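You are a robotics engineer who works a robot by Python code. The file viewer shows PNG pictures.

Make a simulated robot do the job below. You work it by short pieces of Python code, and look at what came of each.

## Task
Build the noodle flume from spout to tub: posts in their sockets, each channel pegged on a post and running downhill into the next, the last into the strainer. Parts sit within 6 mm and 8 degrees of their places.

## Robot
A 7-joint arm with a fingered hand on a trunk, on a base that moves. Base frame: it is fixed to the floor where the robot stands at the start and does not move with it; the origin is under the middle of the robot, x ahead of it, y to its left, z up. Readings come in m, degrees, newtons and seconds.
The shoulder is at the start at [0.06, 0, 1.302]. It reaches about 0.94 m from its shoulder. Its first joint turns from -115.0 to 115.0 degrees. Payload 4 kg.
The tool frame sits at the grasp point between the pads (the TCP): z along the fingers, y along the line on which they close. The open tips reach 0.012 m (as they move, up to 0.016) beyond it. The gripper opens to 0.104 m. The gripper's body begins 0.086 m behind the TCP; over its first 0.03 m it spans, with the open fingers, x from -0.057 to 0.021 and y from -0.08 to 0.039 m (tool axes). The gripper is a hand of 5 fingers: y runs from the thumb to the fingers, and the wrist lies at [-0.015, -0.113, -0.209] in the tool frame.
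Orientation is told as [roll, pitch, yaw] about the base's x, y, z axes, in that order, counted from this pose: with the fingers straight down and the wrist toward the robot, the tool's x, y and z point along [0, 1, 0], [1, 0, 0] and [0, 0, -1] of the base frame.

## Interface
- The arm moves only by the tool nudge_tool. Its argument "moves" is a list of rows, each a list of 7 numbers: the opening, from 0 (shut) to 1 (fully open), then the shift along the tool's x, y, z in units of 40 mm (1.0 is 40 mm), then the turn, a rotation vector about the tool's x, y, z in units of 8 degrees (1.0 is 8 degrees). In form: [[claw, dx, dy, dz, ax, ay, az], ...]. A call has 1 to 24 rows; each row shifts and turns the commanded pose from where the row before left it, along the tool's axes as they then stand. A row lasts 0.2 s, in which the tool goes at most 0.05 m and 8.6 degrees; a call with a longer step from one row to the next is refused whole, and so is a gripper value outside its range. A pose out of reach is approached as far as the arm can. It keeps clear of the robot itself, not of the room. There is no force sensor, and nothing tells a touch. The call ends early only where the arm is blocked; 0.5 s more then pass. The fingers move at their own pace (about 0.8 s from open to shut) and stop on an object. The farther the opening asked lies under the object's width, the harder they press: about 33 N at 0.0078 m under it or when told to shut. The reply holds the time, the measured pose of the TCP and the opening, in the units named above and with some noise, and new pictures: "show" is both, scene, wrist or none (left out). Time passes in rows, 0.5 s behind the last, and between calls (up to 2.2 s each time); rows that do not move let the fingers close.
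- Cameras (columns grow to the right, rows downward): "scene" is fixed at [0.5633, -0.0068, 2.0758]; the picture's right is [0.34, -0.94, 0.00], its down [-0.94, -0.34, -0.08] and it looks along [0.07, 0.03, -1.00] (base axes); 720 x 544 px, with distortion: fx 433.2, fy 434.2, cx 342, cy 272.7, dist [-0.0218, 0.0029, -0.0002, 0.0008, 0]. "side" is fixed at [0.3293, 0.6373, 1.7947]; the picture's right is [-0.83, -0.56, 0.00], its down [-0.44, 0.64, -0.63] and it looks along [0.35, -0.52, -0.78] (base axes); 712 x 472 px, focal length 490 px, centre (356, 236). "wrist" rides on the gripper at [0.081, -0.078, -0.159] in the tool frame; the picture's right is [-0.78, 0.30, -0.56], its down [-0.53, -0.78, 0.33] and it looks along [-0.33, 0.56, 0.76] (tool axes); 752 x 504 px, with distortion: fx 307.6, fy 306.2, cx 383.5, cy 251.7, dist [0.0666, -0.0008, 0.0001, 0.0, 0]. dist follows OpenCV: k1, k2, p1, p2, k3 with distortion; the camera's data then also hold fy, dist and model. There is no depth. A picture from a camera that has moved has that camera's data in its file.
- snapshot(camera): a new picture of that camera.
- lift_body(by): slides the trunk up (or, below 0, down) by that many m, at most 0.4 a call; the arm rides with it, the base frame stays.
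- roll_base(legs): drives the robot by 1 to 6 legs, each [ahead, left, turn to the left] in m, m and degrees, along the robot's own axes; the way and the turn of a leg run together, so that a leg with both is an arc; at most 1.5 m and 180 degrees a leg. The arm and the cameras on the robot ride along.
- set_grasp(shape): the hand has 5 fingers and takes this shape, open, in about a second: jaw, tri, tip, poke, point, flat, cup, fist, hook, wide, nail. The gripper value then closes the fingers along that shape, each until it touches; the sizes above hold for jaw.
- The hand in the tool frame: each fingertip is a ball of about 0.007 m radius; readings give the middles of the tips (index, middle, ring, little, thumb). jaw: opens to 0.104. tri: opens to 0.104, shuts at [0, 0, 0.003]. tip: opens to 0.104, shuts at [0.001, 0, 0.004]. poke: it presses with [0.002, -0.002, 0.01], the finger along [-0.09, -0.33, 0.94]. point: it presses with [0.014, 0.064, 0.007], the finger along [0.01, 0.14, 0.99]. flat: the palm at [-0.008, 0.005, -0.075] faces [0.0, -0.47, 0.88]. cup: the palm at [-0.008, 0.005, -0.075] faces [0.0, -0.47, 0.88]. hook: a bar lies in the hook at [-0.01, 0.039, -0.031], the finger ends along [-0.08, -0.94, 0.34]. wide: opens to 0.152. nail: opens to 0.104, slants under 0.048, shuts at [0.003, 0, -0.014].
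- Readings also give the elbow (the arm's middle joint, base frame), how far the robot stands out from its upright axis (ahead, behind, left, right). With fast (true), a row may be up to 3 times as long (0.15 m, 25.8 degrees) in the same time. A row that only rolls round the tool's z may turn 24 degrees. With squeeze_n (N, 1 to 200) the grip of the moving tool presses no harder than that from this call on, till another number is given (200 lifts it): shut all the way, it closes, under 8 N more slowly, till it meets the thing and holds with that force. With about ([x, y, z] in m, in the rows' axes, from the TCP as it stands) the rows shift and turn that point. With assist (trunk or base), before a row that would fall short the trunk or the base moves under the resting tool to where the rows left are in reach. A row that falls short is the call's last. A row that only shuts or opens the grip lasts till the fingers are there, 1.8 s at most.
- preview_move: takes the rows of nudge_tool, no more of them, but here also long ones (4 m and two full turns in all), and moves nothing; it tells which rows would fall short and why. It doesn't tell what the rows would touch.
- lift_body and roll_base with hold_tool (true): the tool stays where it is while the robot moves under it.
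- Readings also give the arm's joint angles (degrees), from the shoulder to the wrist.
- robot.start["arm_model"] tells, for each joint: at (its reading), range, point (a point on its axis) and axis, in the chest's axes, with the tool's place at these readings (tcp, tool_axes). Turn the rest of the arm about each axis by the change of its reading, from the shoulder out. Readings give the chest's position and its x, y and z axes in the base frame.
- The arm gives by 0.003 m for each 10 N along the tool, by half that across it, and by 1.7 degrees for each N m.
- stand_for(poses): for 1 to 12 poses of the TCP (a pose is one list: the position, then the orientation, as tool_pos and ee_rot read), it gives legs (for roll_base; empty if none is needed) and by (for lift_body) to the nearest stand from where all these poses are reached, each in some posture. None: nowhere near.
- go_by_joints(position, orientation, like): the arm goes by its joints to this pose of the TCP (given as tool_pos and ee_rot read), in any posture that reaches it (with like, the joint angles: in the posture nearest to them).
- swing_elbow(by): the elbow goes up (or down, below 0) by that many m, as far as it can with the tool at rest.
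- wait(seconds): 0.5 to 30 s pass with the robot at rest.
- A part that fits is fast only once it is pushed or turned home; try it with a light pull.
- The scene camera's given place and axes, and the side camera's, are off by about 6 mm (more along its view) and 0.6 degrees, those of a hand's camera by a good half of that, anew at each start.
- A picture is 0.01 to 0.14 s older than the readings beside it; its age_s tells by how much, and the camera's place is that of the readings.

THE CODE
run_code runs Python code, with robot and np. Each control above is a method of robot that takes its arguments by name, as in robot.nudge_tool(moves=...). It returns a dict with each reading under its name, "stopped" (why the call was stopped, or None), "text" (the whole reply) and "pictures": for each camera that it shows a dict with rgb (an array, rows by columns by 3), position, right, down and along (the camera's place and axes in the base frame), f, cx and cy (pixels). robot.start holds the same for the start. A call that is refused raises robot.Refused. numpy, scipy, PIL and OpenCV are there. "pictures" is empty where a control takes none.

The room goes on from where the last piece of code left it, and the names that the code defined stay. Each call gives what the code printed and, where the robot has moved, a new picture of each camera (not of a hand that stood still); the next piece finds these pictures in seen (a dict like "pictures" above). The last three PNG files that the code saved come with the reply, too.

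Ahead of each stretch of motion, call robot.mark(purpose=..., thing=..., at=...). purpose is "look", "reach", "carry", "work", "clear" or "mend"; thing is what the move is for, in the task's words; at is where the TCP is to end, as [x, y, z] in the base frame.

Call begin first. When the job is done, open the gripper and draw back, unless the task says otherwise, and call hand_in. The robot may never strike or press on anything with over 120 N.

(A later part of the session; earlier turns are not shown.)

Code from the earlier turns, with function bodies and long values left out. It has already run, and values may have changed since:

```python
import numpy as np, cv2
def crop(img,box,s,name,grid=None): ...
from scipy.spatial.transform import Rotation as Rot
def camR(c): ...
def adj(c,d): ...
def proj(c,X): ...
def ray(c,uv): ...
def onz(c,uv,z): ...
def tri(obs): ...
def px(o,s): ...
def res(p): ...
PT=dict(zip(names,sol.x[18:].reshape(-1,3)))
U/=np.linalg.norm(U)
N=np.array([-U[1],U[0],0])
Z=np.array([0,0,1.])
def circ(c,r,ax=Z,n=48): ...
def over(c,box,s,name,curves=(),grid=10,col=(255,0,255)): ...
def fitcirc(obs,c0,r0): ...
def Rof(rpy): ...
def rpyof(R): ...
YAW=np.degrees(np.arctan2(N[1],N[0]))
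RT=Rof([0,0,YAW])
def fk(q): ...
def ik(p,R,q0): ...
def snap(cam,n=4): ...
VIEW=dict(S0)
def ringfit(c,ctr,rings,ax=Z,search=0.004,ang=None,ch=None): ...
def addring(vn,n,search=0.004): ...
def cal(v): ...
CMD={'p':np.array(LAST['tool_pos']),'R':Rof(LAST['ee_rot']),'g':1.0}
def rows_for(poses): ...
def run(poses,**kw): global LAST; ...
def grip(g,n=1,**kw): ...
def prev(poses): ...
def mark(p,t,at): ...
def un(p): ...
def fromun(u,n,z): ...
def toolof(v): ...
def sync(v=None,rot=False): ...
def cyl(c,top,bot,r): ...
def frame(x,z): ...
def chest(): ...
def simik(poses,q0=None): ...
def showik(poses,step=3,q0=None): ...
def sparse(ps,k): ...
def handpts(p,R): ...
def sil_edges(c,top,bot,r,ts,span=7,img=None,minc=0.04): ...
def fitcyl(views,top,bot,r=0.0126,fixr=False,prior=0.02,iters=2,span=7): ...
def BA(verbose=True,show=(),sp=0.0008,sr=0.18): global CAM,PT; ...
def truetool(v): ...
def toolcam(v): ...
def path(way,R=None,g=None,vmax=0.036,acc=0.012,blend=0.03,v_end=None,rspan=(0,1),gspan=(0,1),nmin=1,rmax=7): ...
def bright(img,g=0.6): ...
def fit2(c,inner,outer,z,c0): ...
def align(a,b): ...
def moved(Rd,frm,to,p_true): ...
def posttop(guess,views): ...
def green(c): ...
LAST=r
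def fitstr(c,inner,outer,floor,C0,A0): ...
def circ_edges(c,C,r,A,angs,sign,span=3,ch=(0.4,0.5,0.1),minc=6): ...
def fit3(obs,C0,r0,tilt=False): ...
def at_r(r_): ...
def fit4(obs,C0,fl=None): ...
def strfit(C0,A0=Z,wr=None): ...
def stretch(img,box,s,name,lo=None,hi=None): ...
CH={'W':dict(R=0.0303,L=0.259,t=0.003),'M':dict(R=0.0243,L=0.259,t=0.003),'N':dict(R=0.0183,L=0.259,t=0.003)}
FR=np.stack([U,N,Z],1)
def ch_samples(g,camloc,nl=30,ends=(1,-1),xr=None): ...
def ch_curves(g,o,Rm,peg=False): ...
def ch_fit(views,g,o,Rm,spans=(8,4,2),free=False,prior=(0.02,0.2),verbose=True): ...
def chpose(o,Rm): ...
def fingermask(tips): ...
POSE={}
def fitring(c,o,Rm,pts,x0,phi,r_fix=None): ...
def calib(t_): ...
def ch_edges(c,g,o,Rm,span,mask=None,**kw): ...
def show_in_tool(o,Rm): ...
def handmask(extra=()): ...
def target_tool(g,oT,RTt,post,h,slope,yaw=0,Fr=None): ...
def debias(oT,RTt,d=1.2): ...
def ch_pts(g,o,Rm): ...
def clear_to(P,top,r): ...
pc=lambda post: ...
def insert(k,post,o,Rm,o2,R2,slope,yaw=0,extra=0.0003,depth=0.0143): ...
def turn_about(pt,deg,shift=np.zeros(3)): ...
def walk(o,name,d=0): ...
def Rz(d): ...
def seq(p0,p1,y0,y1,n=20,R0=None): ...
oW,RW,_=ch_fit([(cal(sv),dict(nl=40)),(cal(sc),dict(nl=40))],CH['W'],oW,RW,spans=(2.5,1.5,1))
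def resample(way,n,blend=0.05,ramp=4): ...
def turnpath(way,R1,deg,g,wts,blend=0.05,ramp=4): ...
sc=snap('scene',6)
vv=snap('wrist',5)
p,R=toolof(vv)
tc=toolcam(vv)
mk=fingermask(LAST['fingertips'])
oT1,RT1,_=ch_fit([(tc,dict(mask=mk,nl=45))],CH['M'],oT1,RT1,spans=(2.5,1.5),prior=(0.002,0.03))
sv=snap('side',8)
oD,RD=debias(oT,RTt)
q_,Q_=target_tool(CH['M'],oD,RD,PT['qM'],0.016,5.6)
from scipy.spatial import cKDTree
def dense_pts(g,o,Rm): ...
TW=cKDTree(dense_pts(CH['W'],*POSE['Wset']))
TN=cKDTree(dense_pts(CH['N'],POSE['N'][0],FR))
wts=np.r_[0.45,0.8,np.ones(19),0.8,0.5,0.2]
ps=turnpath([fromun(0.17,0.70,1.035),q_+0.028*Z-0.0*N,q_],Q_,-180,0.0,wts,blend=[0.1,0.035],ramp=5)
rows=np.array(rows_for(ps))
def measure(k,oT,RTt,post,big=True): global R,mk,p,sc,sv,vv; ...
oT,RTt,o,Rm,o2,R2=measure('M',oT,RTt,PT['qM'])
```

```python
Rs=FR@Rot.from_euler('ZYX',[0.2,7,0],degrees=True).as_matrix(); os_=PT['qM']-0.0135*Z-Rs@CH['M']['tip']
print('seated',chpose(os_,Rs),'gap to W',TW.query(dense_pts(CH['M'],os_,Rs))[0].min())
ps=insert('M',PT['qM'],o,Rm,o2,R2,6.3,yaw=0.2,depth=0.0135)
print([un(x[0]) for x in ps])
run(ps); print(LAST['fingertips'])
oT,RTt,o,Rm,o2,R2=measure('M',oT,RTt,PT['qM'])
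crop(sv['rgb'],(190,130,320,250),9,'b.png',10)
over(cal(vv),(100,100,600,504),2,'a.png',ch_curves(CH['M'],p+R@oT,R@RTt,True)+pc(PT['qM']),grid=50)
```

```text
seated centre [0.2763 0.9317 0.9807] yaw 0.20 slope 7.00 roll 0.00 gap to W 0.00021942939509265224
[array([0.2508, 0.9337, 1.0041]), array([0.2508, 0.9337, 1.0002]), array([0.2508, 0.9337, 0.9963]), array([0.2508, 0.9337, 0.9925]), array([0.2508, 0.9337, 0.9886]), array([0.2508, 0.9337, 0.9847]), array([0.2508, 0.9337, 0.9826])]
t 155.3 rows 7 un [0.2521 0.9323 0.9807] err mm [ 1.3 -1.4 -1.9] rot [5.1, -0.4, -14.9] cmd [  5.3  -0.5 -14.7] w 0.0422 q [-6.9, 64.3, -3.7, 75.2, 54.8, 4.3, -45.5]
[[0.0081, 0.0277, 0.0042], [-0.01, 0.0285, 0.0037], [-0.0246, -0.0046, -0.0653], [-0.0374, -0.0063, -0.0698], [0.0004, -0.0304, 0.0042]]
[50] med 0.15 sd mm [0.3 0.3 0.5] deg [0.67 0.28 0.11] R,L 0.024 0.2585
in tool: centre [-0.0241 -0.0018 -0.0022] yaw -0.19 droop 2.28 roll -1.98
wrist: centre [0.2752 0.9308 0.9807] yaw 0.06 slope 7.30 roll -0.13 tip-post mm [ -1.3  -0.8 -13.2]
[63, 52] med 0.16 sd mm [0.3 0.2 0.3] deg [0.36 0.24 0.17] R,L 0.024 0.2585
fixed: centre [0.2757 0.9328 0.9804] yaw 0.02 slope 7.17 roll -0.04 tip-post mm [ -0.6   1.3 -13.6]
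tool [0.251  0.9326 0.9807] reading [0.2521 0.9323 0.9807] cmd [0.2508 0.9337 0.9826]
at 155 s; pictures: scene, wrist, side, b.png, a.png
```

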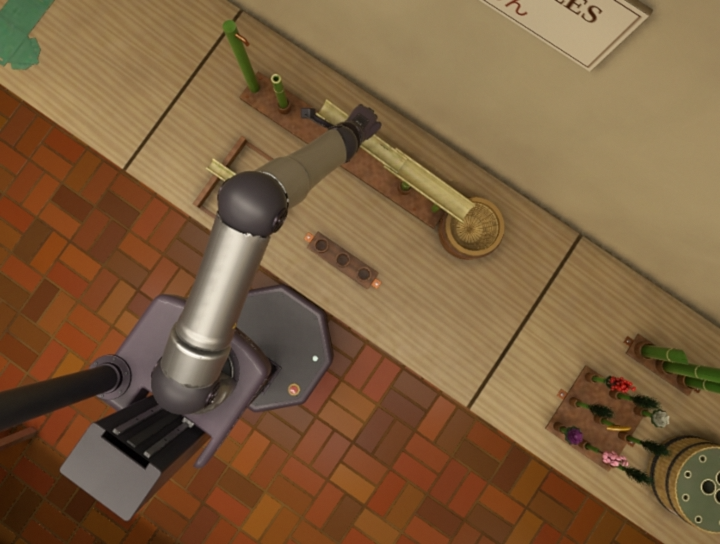

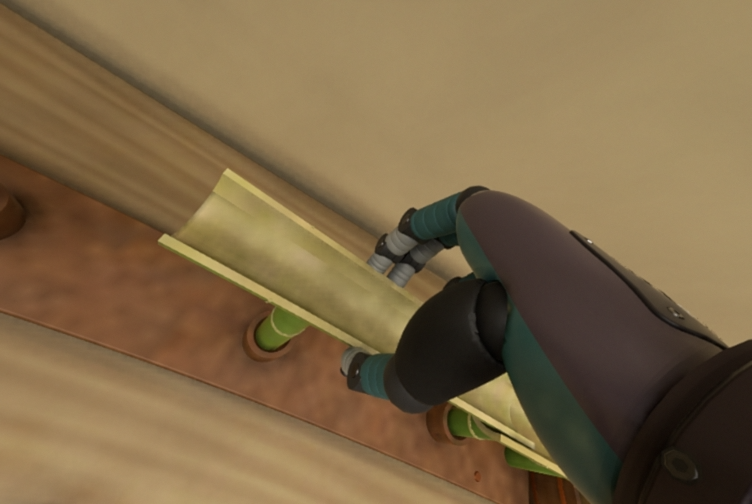

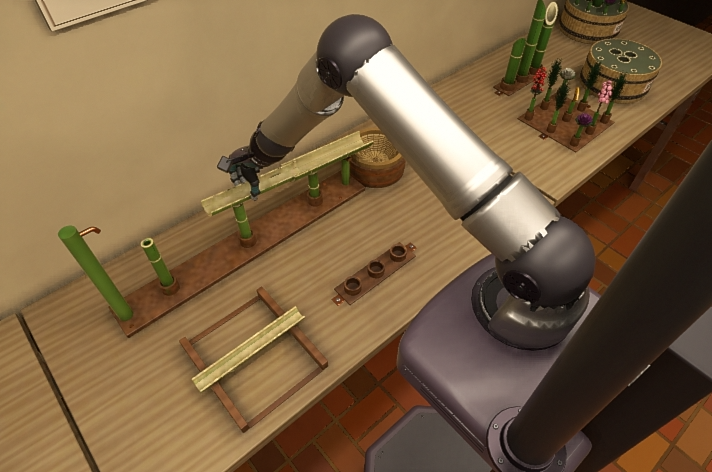

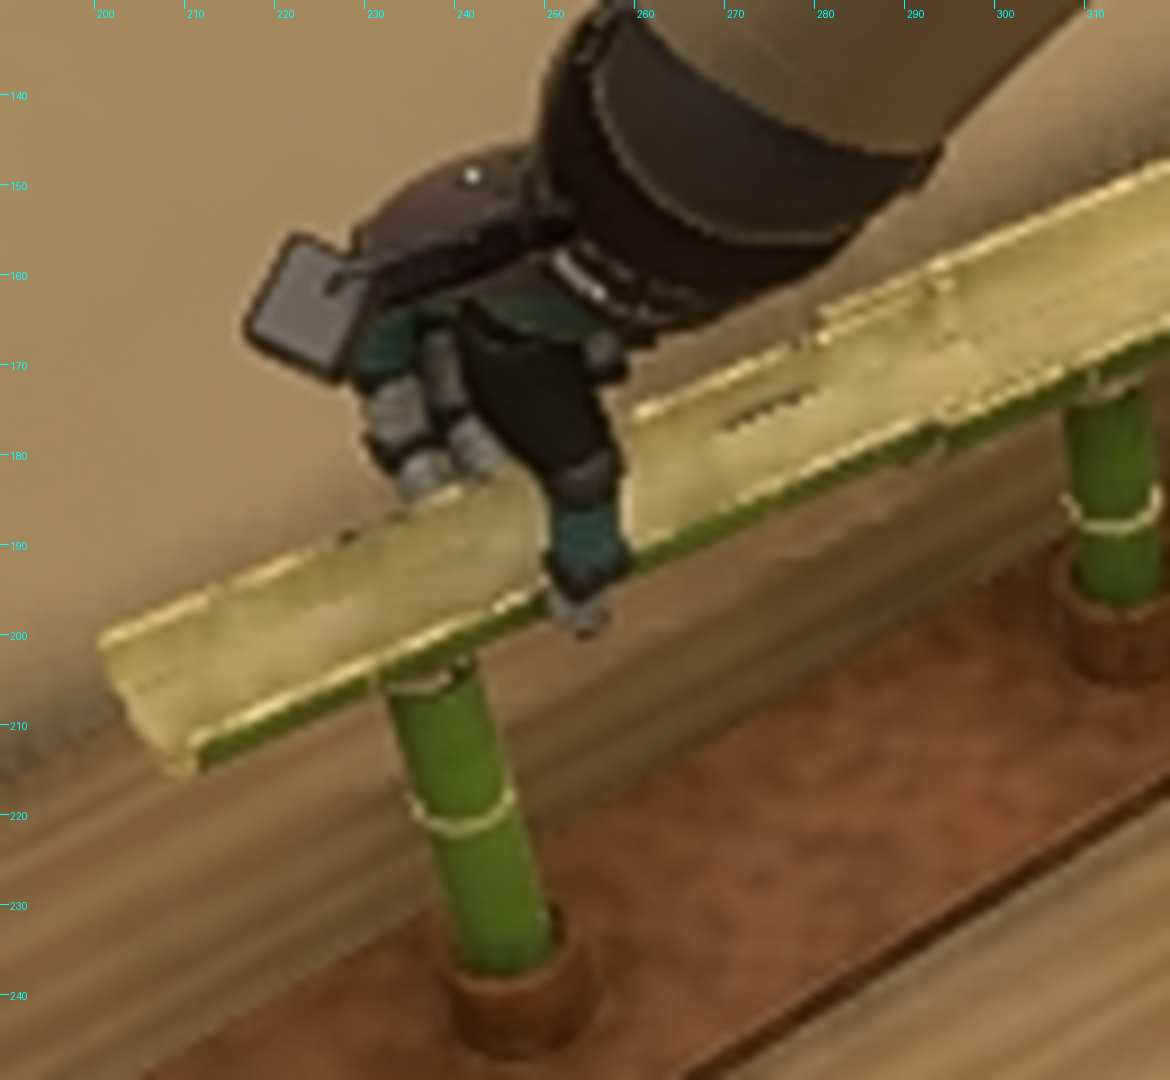

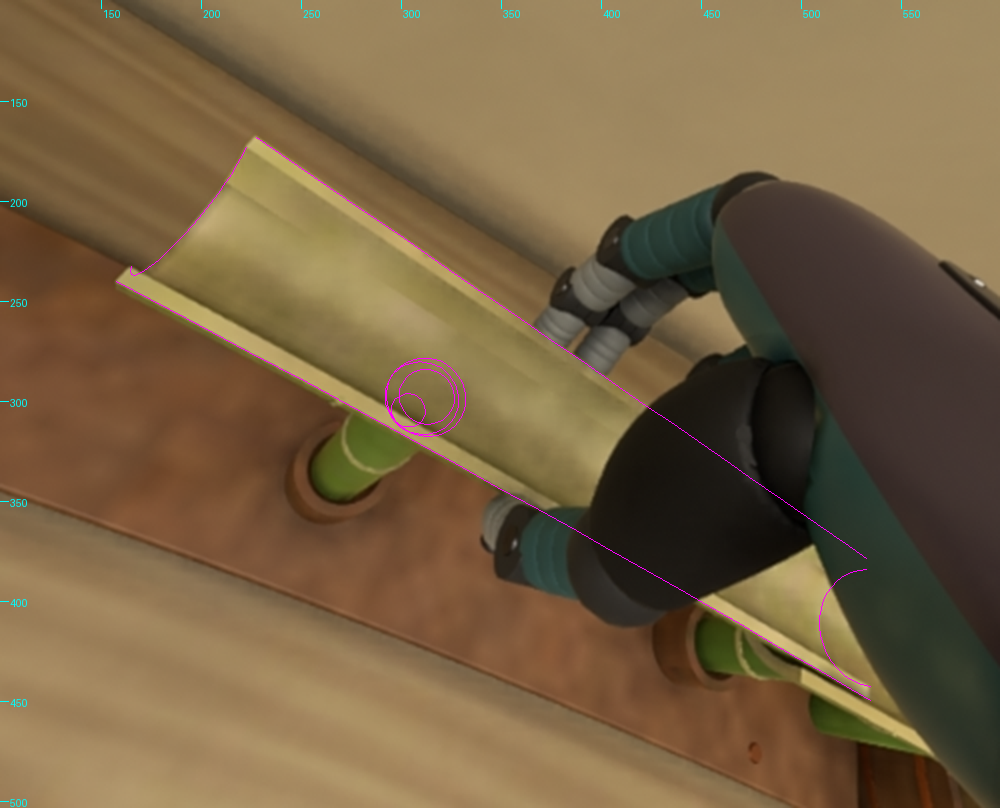

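```python
oM,RMs=o2,R2
gN=POSE['N'][0]-0.025*U-0.0015*Z; hN=gN+0.03*Z
rel=[(CMD['p'],CMD['R'],0.62)]
CMD['g']=0.62
ps=rel+path([CMD['p']+0.075*Z,gN+0.13*Z,hN],R=RT,g=0.51,acc=0.009,vmax=0.038,blend=[0.04,0.08],rspan=(0.12,0.9),gspan=(0.3,0.9))
CMD['g']=0.0
print(len(ps)); print([un(x[0]).round(3).tolist() for x in ps])
showik(ps,3); print(robot.preview_move(moves=rows_for(ps))['text'])
```

```text
18
[[0.251, 0.934, 0.983], [0.251, 0.934, 0.991], [0.251, 0.934, 1.008], [0.25, 0.932, 1.033], [0.233, 0.912, 1.05], [0.211, 0.884, 1.043], [0.19, 0.857, 1.035], [0.168, 0.83, 1.027], [0.146, 0.803, 1.018], [0.124, 0.776, 1.01], [0.102, 0.748, 1.002], [0.081, 0.721, 0.994], [0.06, 0.695, 0.981], [0.043, 0.675, 0.957], [0.035, 0.664, 0.927], [0.033, 0.661, 0.901], [0.033, 0.661, 0.885], [0.033, 0.661, 0.876]]
0 [ -7.  64.  -4.  75.  55.   4. -46.] 0.0 elbow [0.29 0.59 1.45] wrist [0.29 0.82 1.19]
3 [-12.  58. -11.  78.  54.  10. -40.] 0.0 elbow [0.27 0.57 1.49] wrist [0.28 0.82 1.24]
6 [-18.  51.  -6.  93.  55.  -2. -39.] 0.0 elbow [0.25 0.54 1.52] wrist [0.22 0.74 1.24]
9 [-26.  49.  -1. 104.  57. -15. -34.] 0.0 elbow [0.21 0.52 1.53] wrist [0.15 0.66 1.22]
12 [-37.  52.   3. 108.  65. -26. -31.] 0.0 elbow [0.16 0.5  1.52] wrist [0.08 0.58 1.19]
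15 [-41.  65.   6. 103.  61. -34. -22.] 0.0 elbow [0.12 0.52 1.45] wrist [0.05 0.55 1.11]
17 [-41.  69.   6. 101.  59. -35. -20.] 0.0 elbow [0.12 0.53 1.43] wrist [0.05 0.55 1.09]
every row is in reach
fingertips at the last pose, as now bent (base frame): [[0.818, 0.394, 0.87], [0.814, 0.378, 0.87], [0.779, 0.371, 0.939], [0.774, 0.36, 0.944], [0.76, 0.402, 0.871]]
at 155 s; pictures: scene, wrist, side
```

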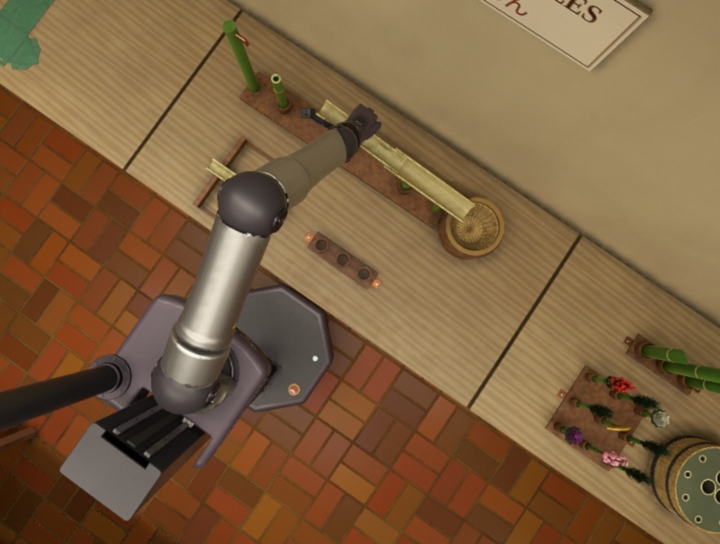

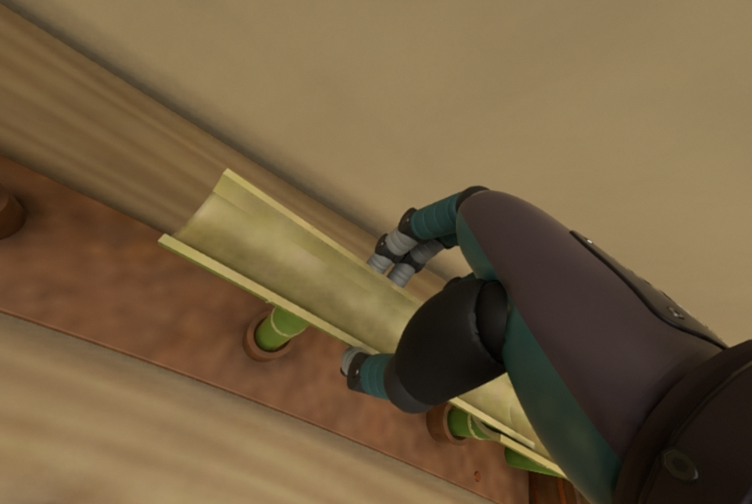

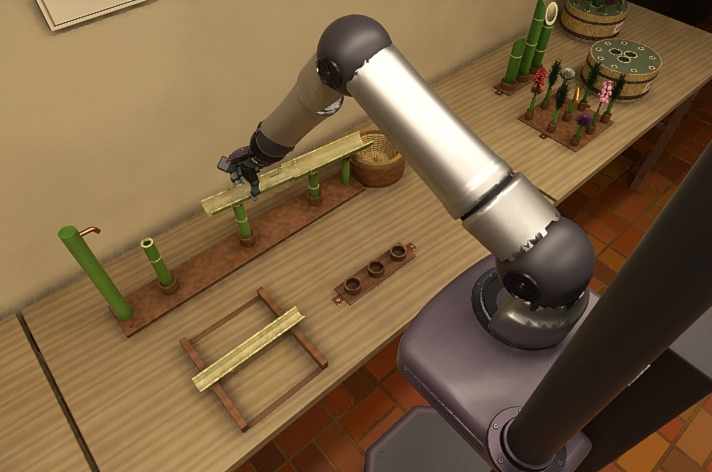

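```python
pU=CMD['p']+0.04*Z
mark('clear','medium channel',pU)
CMD['g']=0.62; ps=rel+path([pU],acc=0.01); CMD['g']=0.0
run(ps)
mark('reach','narrow channel',gN)
ps=path([CMD['p']+0.03*Z-0.035*N-0.025*U,gN+0.13*Z,hN],R=RT,g=0.51,acc=0.009,vmax=0.038,blend=[0.04,0.08],rspan=(0.05,0.9),gspan=(0.2,0.9))
run(ps)
vv=snap('wrist',5); sv=snap('side',8); sc=snap('scene',8)
oM,RMs,_=ch_fit([(cal(sv),dict(nl=40)),(cal(sc),dict(nl=40))],CH['M'],oM,RMs,spans=(2.5,1.5,1)); print('M',chpose(oM,RMs),((un(oM+RMs@CH['M']['tip'])-un(PT['qM']))*1000).round(1))
oW,RW,_=ch_fit([(cal(sv),dict(nl=40)),(cal(sc),dict(nl=40))],CH['W'],oW,RW,spans=(2.5,1.5,1)); print('W',chpose(oW,RW),((un(oW+RW@CH['W']['tip'])-un(PT['qS']))*1000).round(1))
p,R=toolof(vv); print('tool',un(p),rpyof(R),LAST['fingertips'])
oT=R.T@(POSE['N'][0]-p); RTt=R.T@FR; show_in_tool(oT,RTt)
tc=toolcam(vv); mk=fingermask(LAST['fingertips'])
oT2,RT2,_=ch_fit([(tc,dict(mask=mk,nl=45))],CH['N'],oT,RTt,spans=(6,4,2,1.5),prior=(0.001,0.01)); show_in_tool(oT2,RT2); print(chpose(p+R@oT2,R@RT2))
over(tc,(0,100,600,504),2,'a.png',ch_curves(CH['N'],oT2,RT2,True),grid=50)
crop(sv['rgb'],(190,110,420,260),6,'b.png',10)
```

```text
t 157.6 rows 5 un [0.2506 0.9337 1.0206] err mm [-0.2 -0.  -2. ] rot [5.1, -0.4, -14.9] cmd [  5.3  -0.5 -14.7] w 0.0659 q [-11.7, 60.1, -11.2, 76.8, 57.3, 9.6, -43.1]
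t 161.2 rows 15 un [0.0339 0.6614 0.875 ] err mm [ 1.3  0.2 -1.1] rot [0.1, 0.0, -14.7] cmd [  0.    0.  -14.9] w 0.0533 q [-38.5, 69.3, 8.3, 100.7, 57.5, -36.3, -21.1]
[34, 77] med 0.16 sd mm [0.3 0.3 0.6] deg [0.47 0.35 0.18] R,L 0.024 0.2585
M centre [0.2771 0.9329 0.9777] yaw 1.09 slope 8.91 roll 0.75 [ -0.3   0.9 -14.6]
[31, 88] med 0.17 sd mm [0.4 0.3 0.6] deg [0.43 0.32 0.14] R,L 0.03 0.2585
W centre [0.4947 0.9339 0.955 ] yaw 0.74 slope 7.10 roll 0.52 [ -0.5   0.6 -13.6]
tool [0.0323 0.6616 0.8752] [  0.0309  -0.18   -14.6513] [[0.0078, 0.0343, 0.0032], [-0.0089, 0.0329, 0.0042], [-0.0246, -0.0078, -0.0564], [-0.0366, -0.0081, -0.0625], [-0.0003, -0.035, 0.0025]]
in tool: centre [-0.0253 -0.0006  0.0276] yaw -0.29 droop -0.03 roll -0.18
[65] med 0.14 sd mm [0.2 0.2 0.4] deg [0.47 0.23 0.09] R,L 0.018 0.2585
in tool: centre [-0.0251 -0.0017  0.0268] yaw -0.13 droop 0.13 roll -1.28
centre [0.0573 0.66   0.8484] yaw 0.16 slope 0.16 roll -1.10
at 161 s; pictures: scene, wrist, side, a.png, b.png
```

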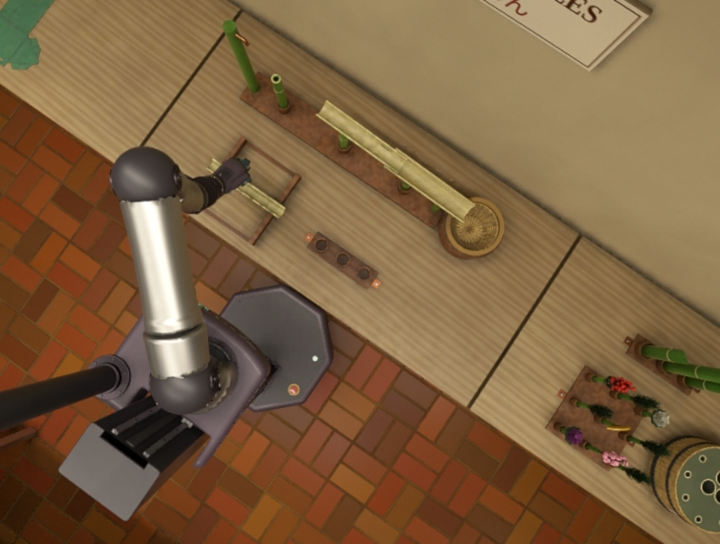

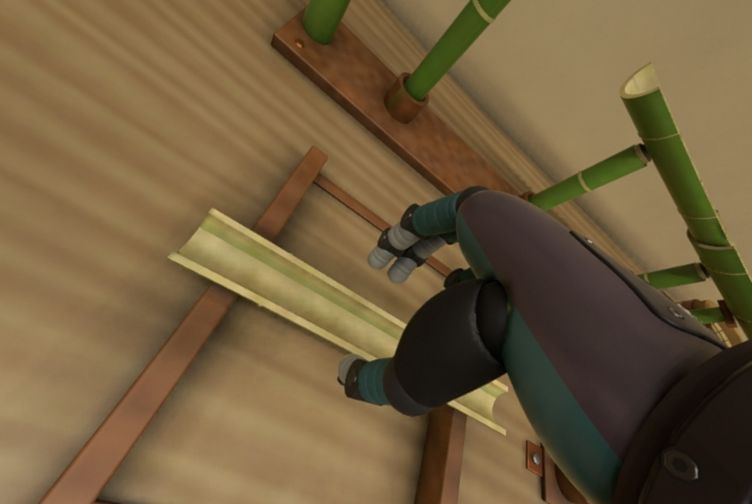

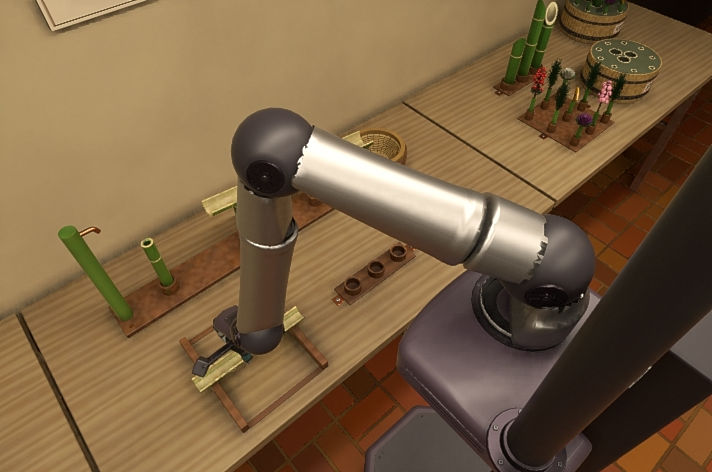

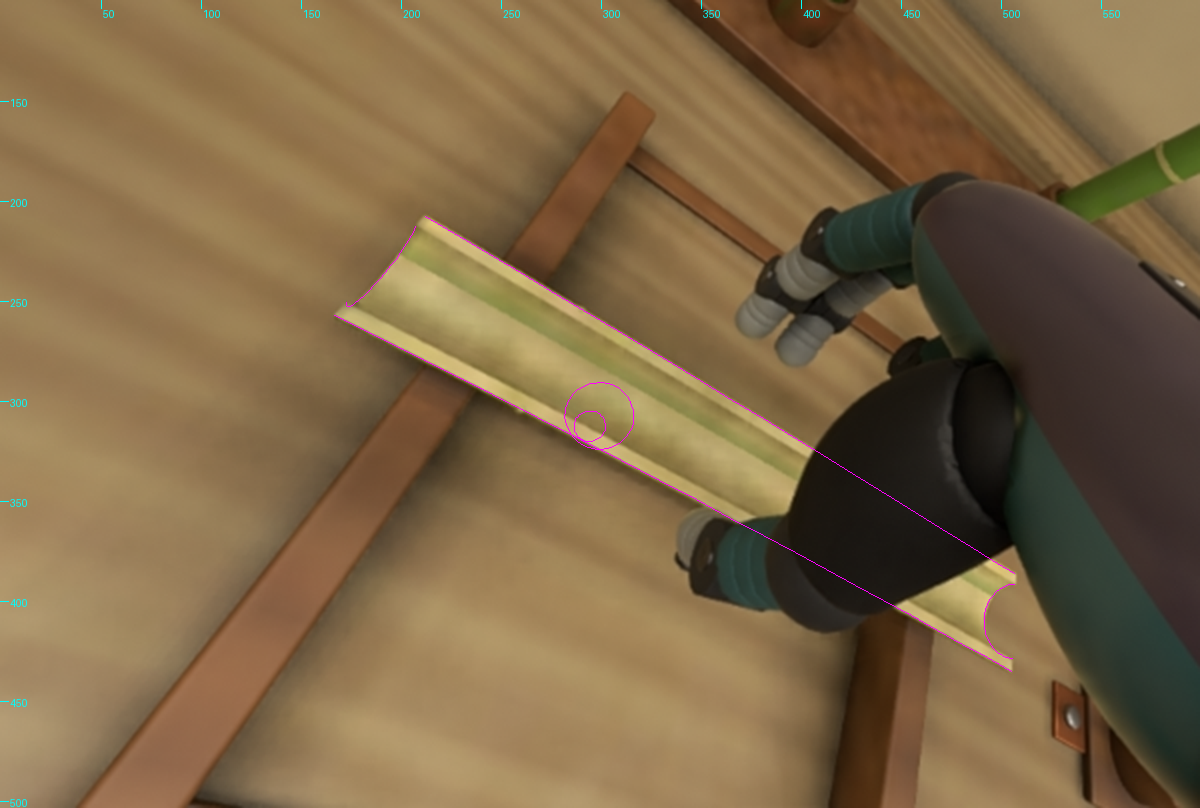

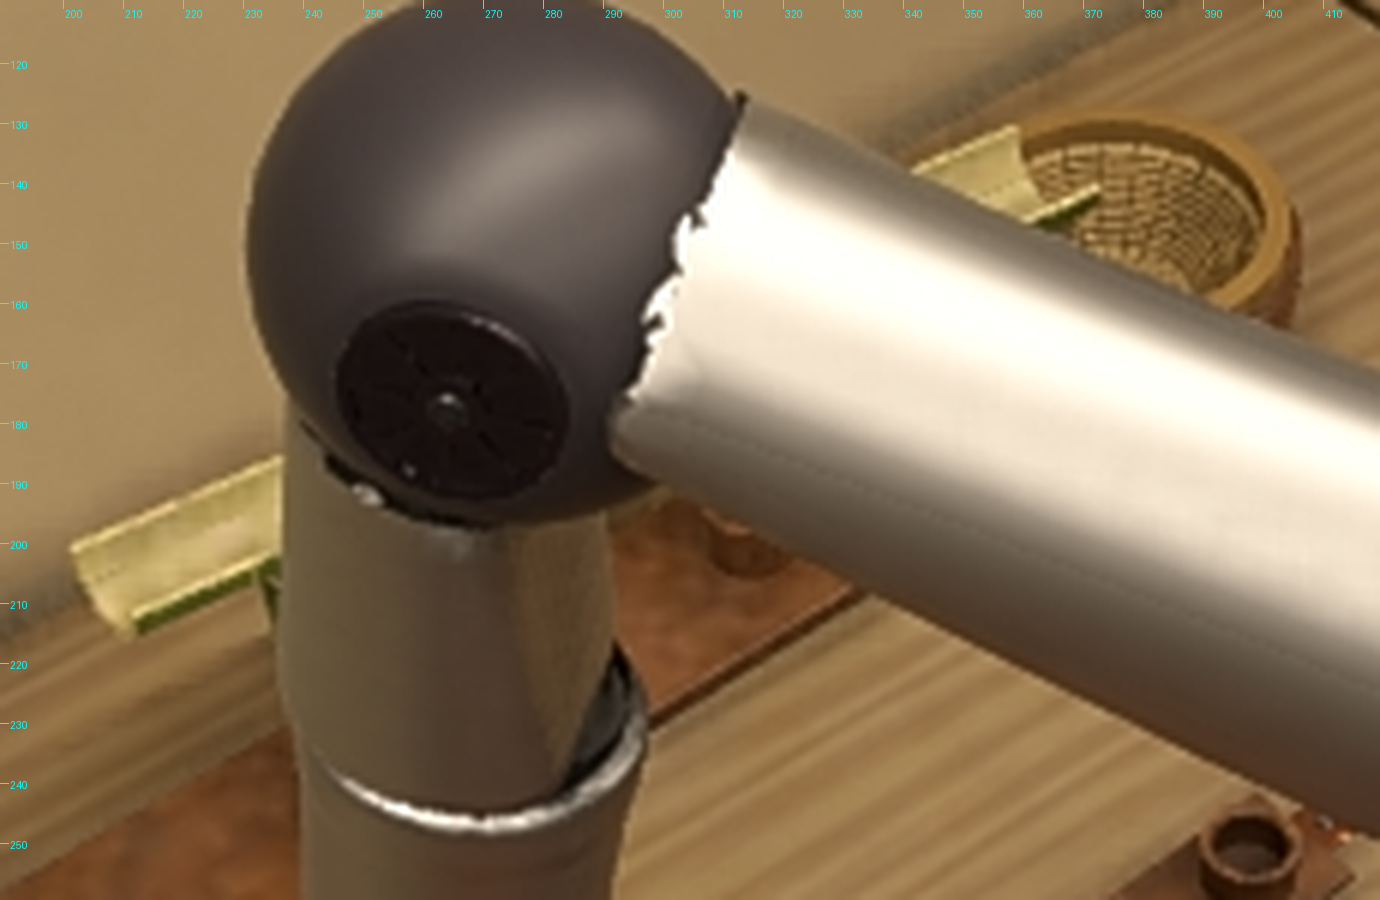

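```python
VIEW['wN']=vv
crop(vv['rgb'],(560,40,752,340),5,'c.png',10)
tg=CMD['p']-0.0008*N-0.0288*Z
ps=path([tg],acc=0.008)
run(ps+[(tg,CMD['R'],0.51),(tg,CMD['R'],0.0)],squeeze_n=12); print(LAST['fingertips'])
vv=snap('wrist',5); p,R=toolof(vv); print('tool',un(p),rpyof(R))
tc=toolcam(vv); mk=fingermask(LAST['fingertips'])
oT=R.T@(POSE['N'][0]-0.001*N-p); RTt=R.T@FR; show_in_tool(oT,RTt)
oT,RTt,_=ch_fit([(tc,dict(mask=mk,nl=45))],CH['N'],oT,RTt,spans=(5,3),prior=(0.0008,0.01)); show_in_tool(oT,RTt)
oT,RTt,_=ch_fit([(tc,dict(mask=mk,nl=45))],CH['N'],oT,RTt,spans=(2.5,1.5),prior=(0.001,0.02)); show_in_tool(oT,RTt); print(chpose(p+R@oT,R@RTt))
over(tc,(100,100,600,504),2,'a.png',ch_curves(CH['N'],oT,RTt,True),grid=50)
```

```text
t 163.8 rows 5 un [0.0345 0.6601 0.8455] err mm [ 2.  -0.3 -1.8] rot [0.1, 0.1, -14.7] cmd [  0.    0.  -14.9] w 0.0301 q [-38.5, 74.2, 8.3, 97.7, 55.1, -37.5, -18.8]
[[0.0092, 0.0196, 0.004], [-0.0077, 0.0209, 0.0039], [-0.0255, -0.0076, -0.0588], [-0.0359, -0.0083, -0.0653], [0.0006, -0.0243, 0.0031]]
tool [0.0319 0.6594 0.8451] [ -0.0225  -0.2143 -14.6634]
in tool: centre [-0.0256  0.0006 -0.0024] yaw -0.28 droop 0.02 roll -0.21
[48] med 0.21 sd mm [0.2 0.3 0.6] deg [0.48 0.41 0.15] R,L 0.018 0.2585
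in tool: centre [-0.0244 -0.001  -0.0024] yaw 0.86 droop 0.50 roll -0.10
[48] med 0.14 sd mm [0.3 0.4 0.8] deg [0.75 0.5  0.19] R,L 0.018 0.2585
in tool: centre [-0.0246 -0.001  -0.0022] yaw 0.98 droop 0.86 roll -0.39
centre [0.0565 0.6585 0.8473] yaw 1.26 slope 0.84 roll -0.18
at 164 s; pictures: scene, wrist, side, c.png, a.png
```

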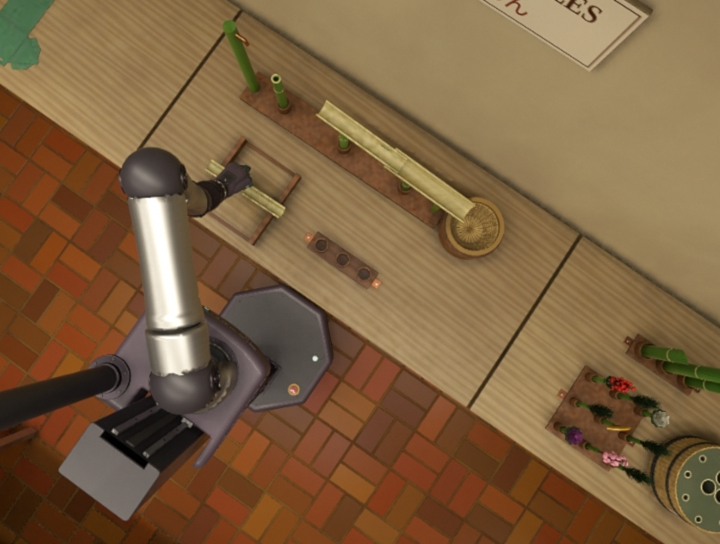

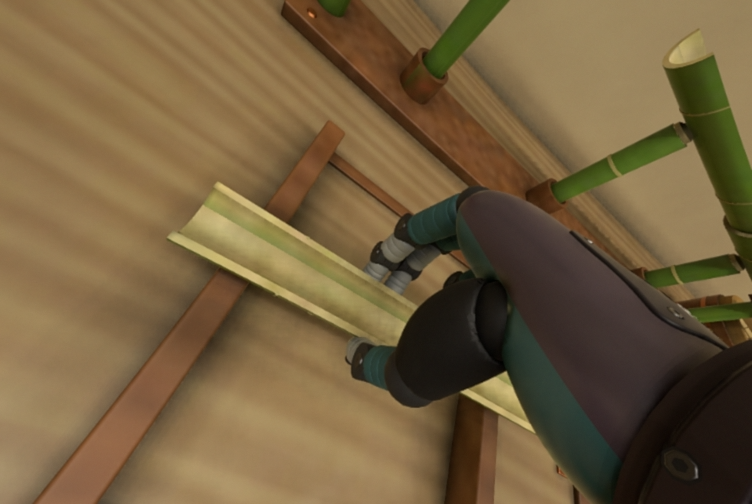

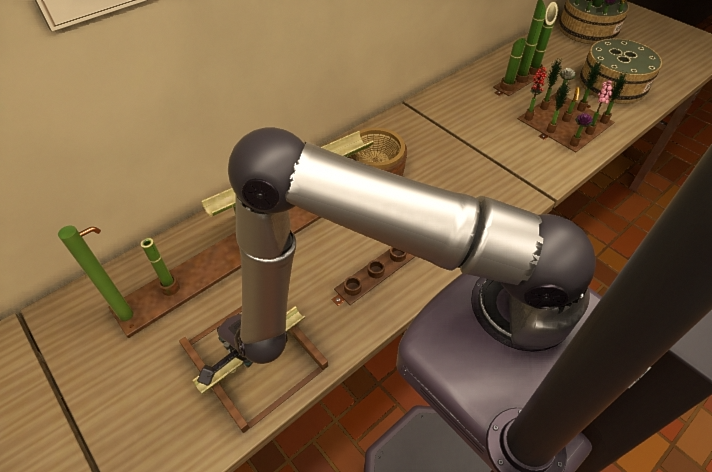

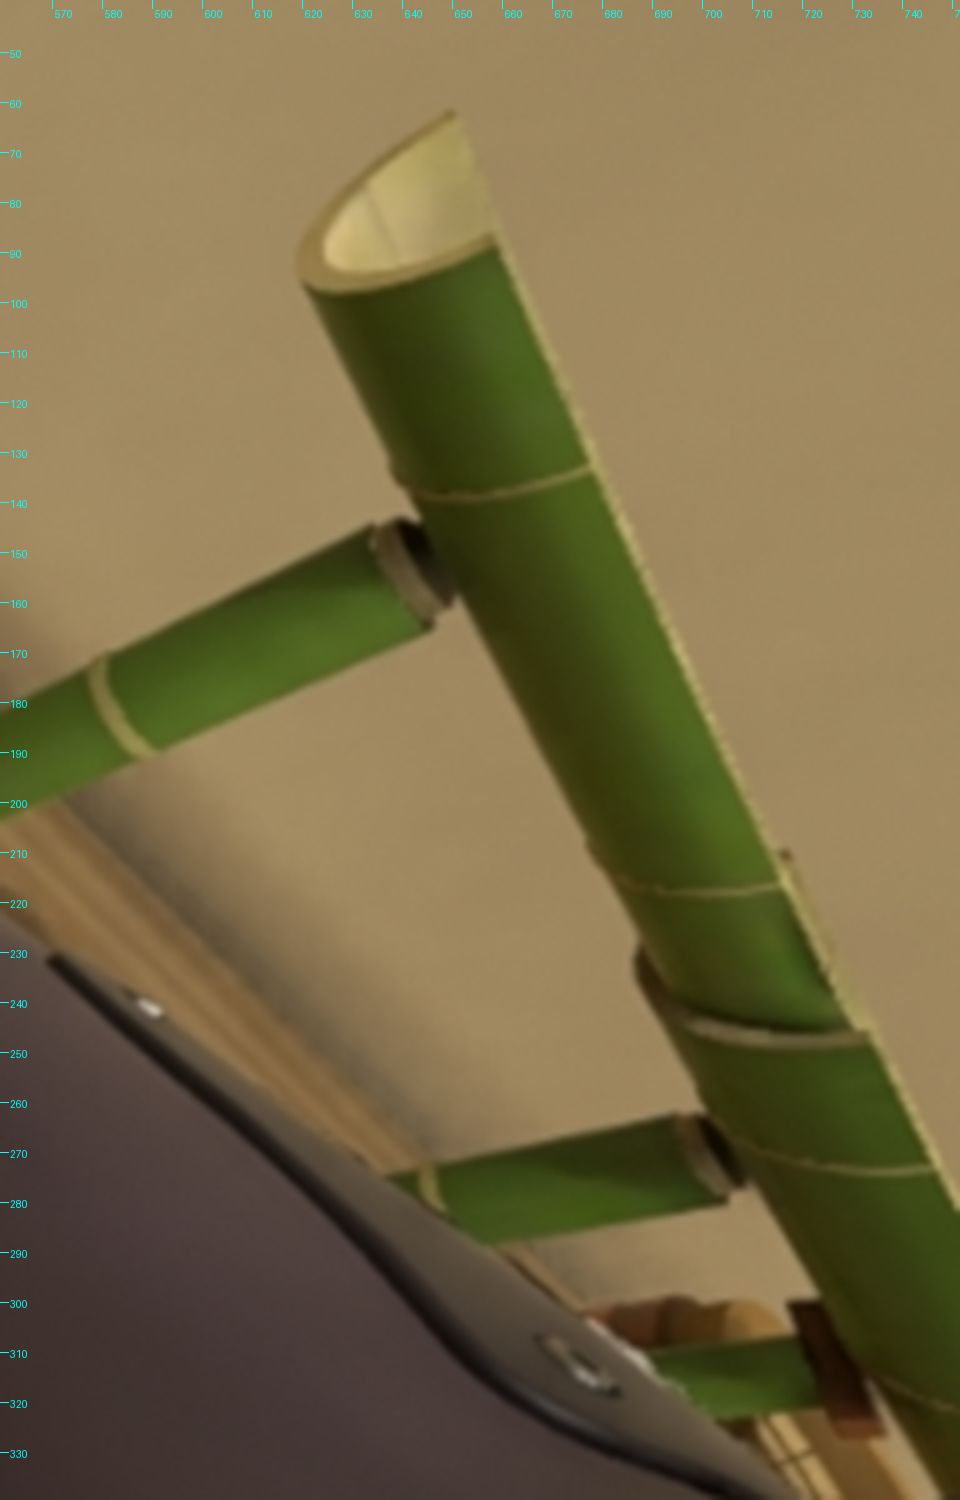

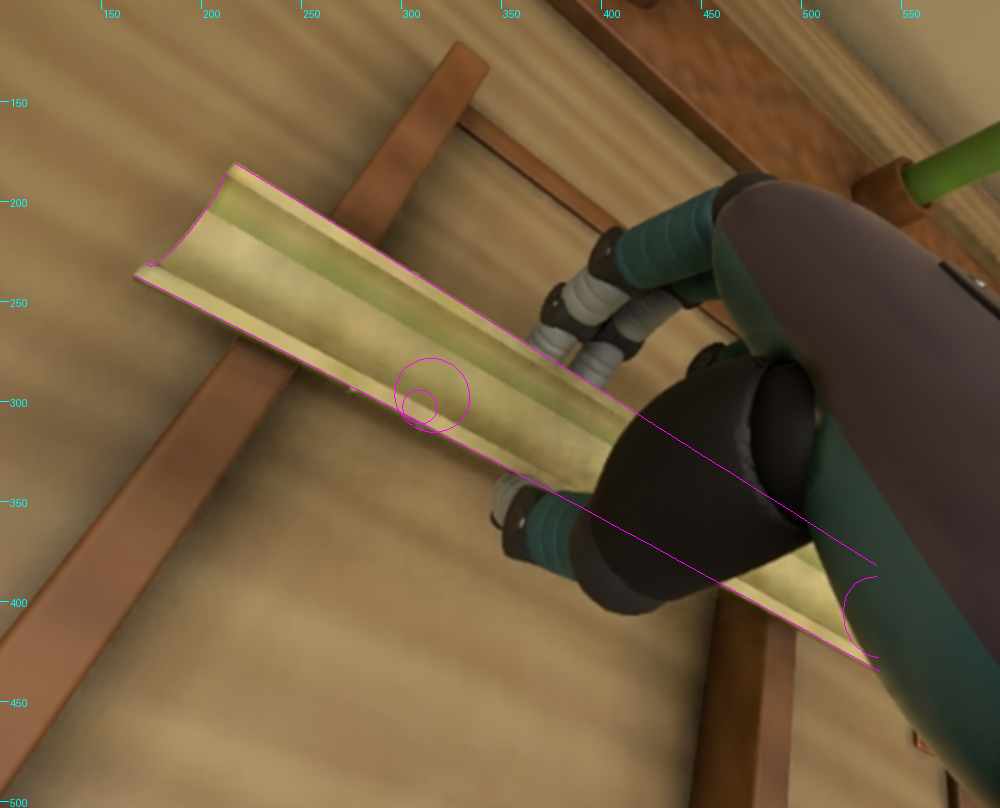

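```python
sv=snap('side',8); sc=snap('scene',8)
tipS=fromun(-0.064,0.930,1.075)
over(cal(sv),(55,215,115,260),14,'a.png',[tipS,circ(tipS,0.005)])
over(cal(sc),(215,10,265,55),14,'b.png',[tipS,circ(tipS,0.005)])
POSE['Mset']=(oM,RMs); TM=cKDTree(dense_pts(CH['M'],oM,RMs))
oD,RD=debias(oT,RTt,0.6); RD=RD@Rot.from_euler('y',0.8,degrees=True).as_matrix()
q_,Q_=target_tool(CH['N'],oD,RD,PT['qT'],0.013,4.6); print(un(q_),rpyof(Q_))
ps=path([CMD['p']+0.10*Z+0.01*N,q_+0.008*Z-0.14*N,q_+0.008*Z-0.012*N,q_],R=Q_,acc=0.007,vmax=0.03,blend=[0.06,0.07,0.02],rspan=(0.15,0.7))
for i,(a,Rr,_) in enumerate(ps):
    P_=ch_pts(CH['N'],a+Rr@oD,Rr@RD); hp=handpts(a,Rr)
    print(i,un(a).round(3),'qT %.3f pole %.3f spout %.3f M %.3f'%(clear_to(P_,PT['qT'],0.0125),clear_to(P_,fromun(-0.109,0.93,1.111),0.016),np.linalg.norm(P_-tipS,axis=1).min(),TM.query(P_)[0].min()),'cam',un(hp['cam']).round(3))
showik(ps,3); print(robot.preview_move(moves=rows_for(ps))['text'])
```

```text
[0.0327 0.9321 1.0345] [  2.9343   0.2554 -15.9072]
0 [0.033 0.661 0.854] qT 0.241 pole 0.241 spout 0.333 M 0.263 cam [-0.048  0.583  1.013]
1 [0.033 0.662 0.867] qT 0.240 pole 0.240 spout 0.324 M 0.256 cam [-0.048  0.584  1.026]
2 [0.033 0.664 0.887] qT 0.238 pole 0.238 spout 0.310 M 0.245 cam [-0.048  0.586  1.046]
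3 [0.033 0.669 0.912] qT 0.233 pole 0.233 spout 0.292 M 0.232 cam [-0.048  0.591  1.072]
4 [0.033 0.679 0.939] qT 0.223 pole 0.223 spout 0.269 M 0.216 cam [-0.047  0.601  1.099]
5 [0.033 0.695 0.962] qT 0.207 pole 0.207 spout 0.244 M 0.197 cam [-0.046  0.617  1.123]
6 [0.033 0.715 0.982] qT 0.187 pole 0.187 spout 0.217 M 0.175 cam [-0.045  0.637  1.143]
7 [0.033 0.737 0.999] qT 0.166 pole 0.165 spout 0.190 M 0.152 cam [-0.044  0.66   1.161]
8 [0.033 0.76  1.015] qT 0.145 pole 0.142 spout 0.162 M 0.130 cam [-0.043  0.683  1.178]
9 [0.033 0.785 1.028] qT 0.124 pole 0.118 spout 0.134 M 0.107 cam [-0.042  0.709  1.191]
10 [0.033 0.812 1.037] qT 0.102 pole 0.092 spout 0.105 M 0.084 cam [-0.041  0.736  1.201]
11 [0.033 0.84  1.042] qT 0.081 pole 0.067 spout 0.077 M 0.060 cam [-0.041  0.763  1.205]
12 [0.033 0.868 1.042] qT 0.056 pole 0.043 spout 0.051 M 0.038 cam [-0.041  0.792  1.206]
13 [0.033 0.894 1.042] qT 0.033 pole 0.026 spout 0.029 M 0.024 cam [-0.041  0.818  1.206]
14 [0.033 0.914 1.041] qT 0.021 pole 0.021 spout 0.023 M 0.020 cam [-0.041  0.838  1.205]
15 [0.033 0.926 1.038] qT 0.016 pole 0.020 spout 0.030 M 0.019 cam [-0.041  0.85   1.201]
16 [0.033 0.932 1.034] qT 0.013 pole 0.020 spout 0.035 M 0.018 cam [-0.041  0.856  1.198]
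0 [-39.  73.   8.  98.  56. -37. -20.] 0.0 elbow [0.12 0.54 1.41] wrist [0.05 0.55 1.06]
3 [-38.  63.   8. 103.  62. -34. -26.] 0.0 elbow [0.13 0.52 1.46] wrist [0.05 0.56 1.12]
6 [-36.  54.   6. 102.  75. -26. -42.] 0.0 elbow [0.16 0.51 1.51] wrist [0.05 0.6  1.19]
9 [-28.  52.   9.  92.  94. -24. -69.] 0.0 elbow [0.2  0.52 1.52] wrist [0.06 0.67 1.24]
12 [-19.  59.  18.  76. 107. -28. -93.] 0.0 elbow [0.23 0.56 1.48] wrist [0.06 0.75 1.25]
15 [ -15.   67.   23.   60.  113.  -33. -108.] 0.0 elbow [0.24 0.59 1.44] wrist [0.06 0.81 1.25]
16 [ -15.   68.   24.   59.  113.  -33. -109.] 0.0 elbow [0.24 0.59 1.43] wrist [0.06 0.82 1.24]
every row is in reach
fingertips at the last pose, as now bent (base frame): [[1.073, 0.327, 1.029], [1.069, 0.311, 1.028], [1.037, 0.299, 1.09], [1.033, 0.289, 1.096], [1.028, 0.331, 1.03]]
at 164 s; pictures: scene, wrist, side, a.png, b.png
```

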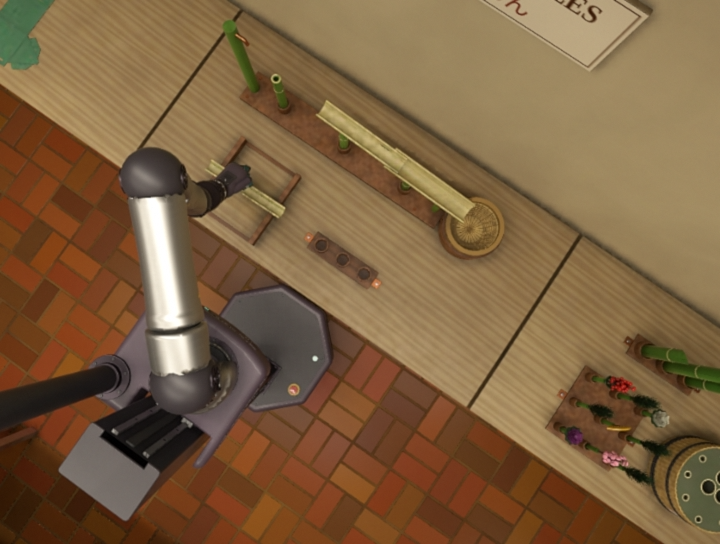

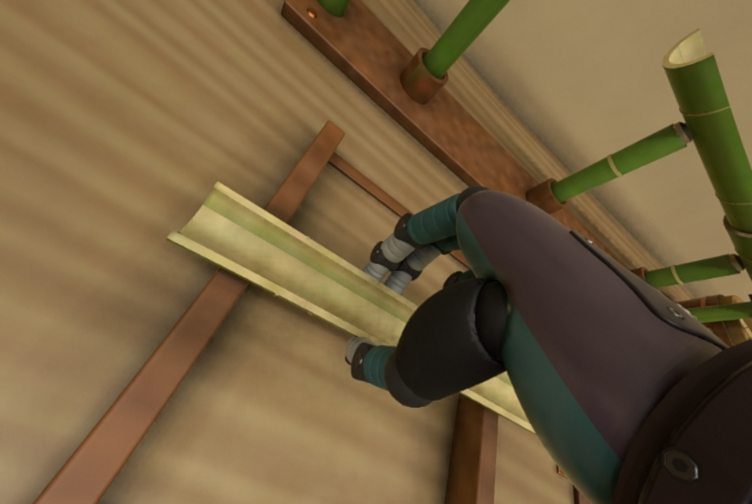

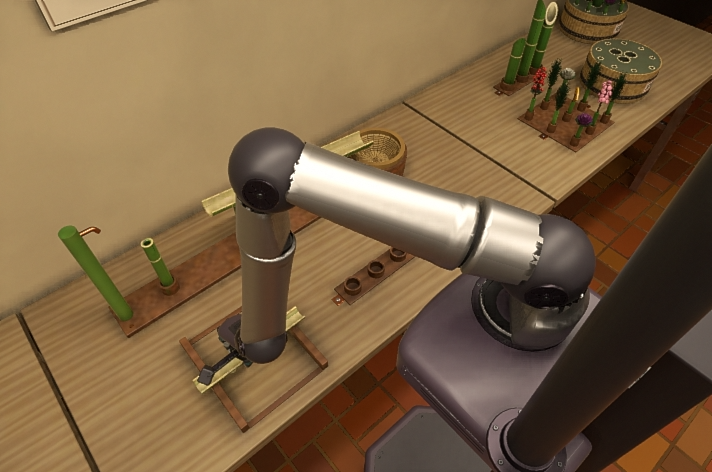

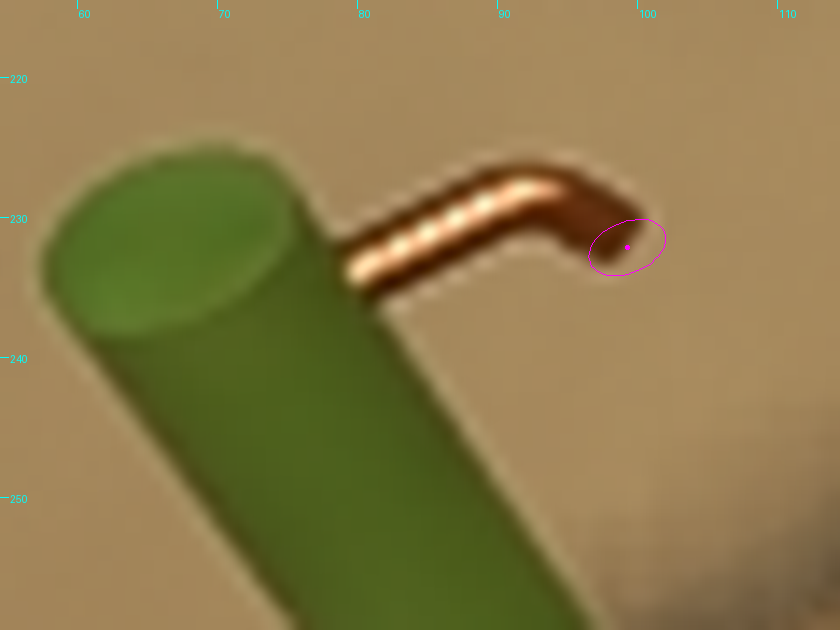

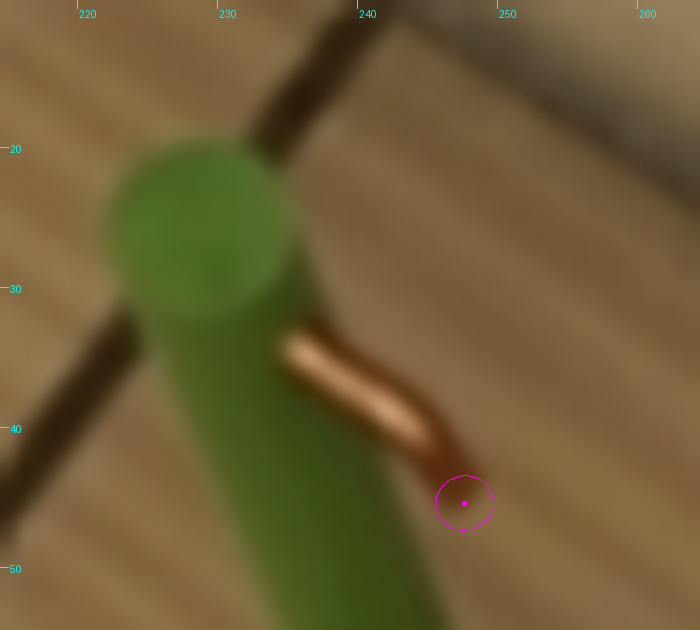

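```python
mark('carry','narrow channel',q_-0.027*Z)
run(ps); print(LAST['fingertips'])
def debias(oT,RTt,d=0.8): return oT,RTt@Rot.from_euler('x',d,degrees=True).as_matrix()
oT,RTt,o,Rm,o2,R2=measure('N',oT,RTt,PT['qT'])
over(cal(vv),(100,60,600,504),2,'a.png',ch_curves(CH['N'],p+R@oT,R@RTt,True)+pc(PT['qT']),grid=50)
crop(sv['rgb'],(80,170,240,290),8,'b.png',10)
over(cal(sv),(80,170,240,290),8,'c.png',ch_curves(CH['N'],o2,R2,True)+pc(PT['qT']))
```

```text
t 167.9 rows 17 un [0.0353 0.9311 1.0315] err mm [ 2.6 -1.1 -3. ] rot [2.8, 0.4, -15.6] cmd [  2.9   0.3 -15.9] w 0.0298 q [-15.3, 68.2, 23.3, 59.2, 113.2, -32.8, -108.8]
[[0.0069, 0.02, 0.0037], [-0.0092, 0.0206, 0.0044], [-0.0247, -0.0039, -0.0651], [-0.0373, -0.0046, -0.0711], [0.0014, -0.024, 0.0027]]
[44] med 0.07 sd mm [0.3 0.4 0.8] deg [0.77 0.57 0.23] R,L 0.018 0.2585
in tool: centre [-0.0242 -0.0024 -0.002 ] yaw -1.67 droop 1.78 roll -0.54
wrist: centre [0.0567 0.9278 1.0319] yaw -2.42 slope 4.44 roll -0.12 tip-post mm [-0.5 -0.7  9.3]
[71, 56] med 0.16 sd mm [0.3 0.3 0.3] deg [0.4  0.25 0.22] R,L 0.018 0.2585
fixed: centre [0.0569 0.9275 1.0337] yaw -2.68 slope 3.89 roll -0.37 tip-post mm [ 0.  -0.9 10.6]
tool [0.0325 0.9305 1.031 ] reading [0.0353 0.9311 1.0315] cmd [0.0327 0.9321 1.0345]
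at 168 s; pictures: scene, wrist, side, a.png, b.png, c.png
```

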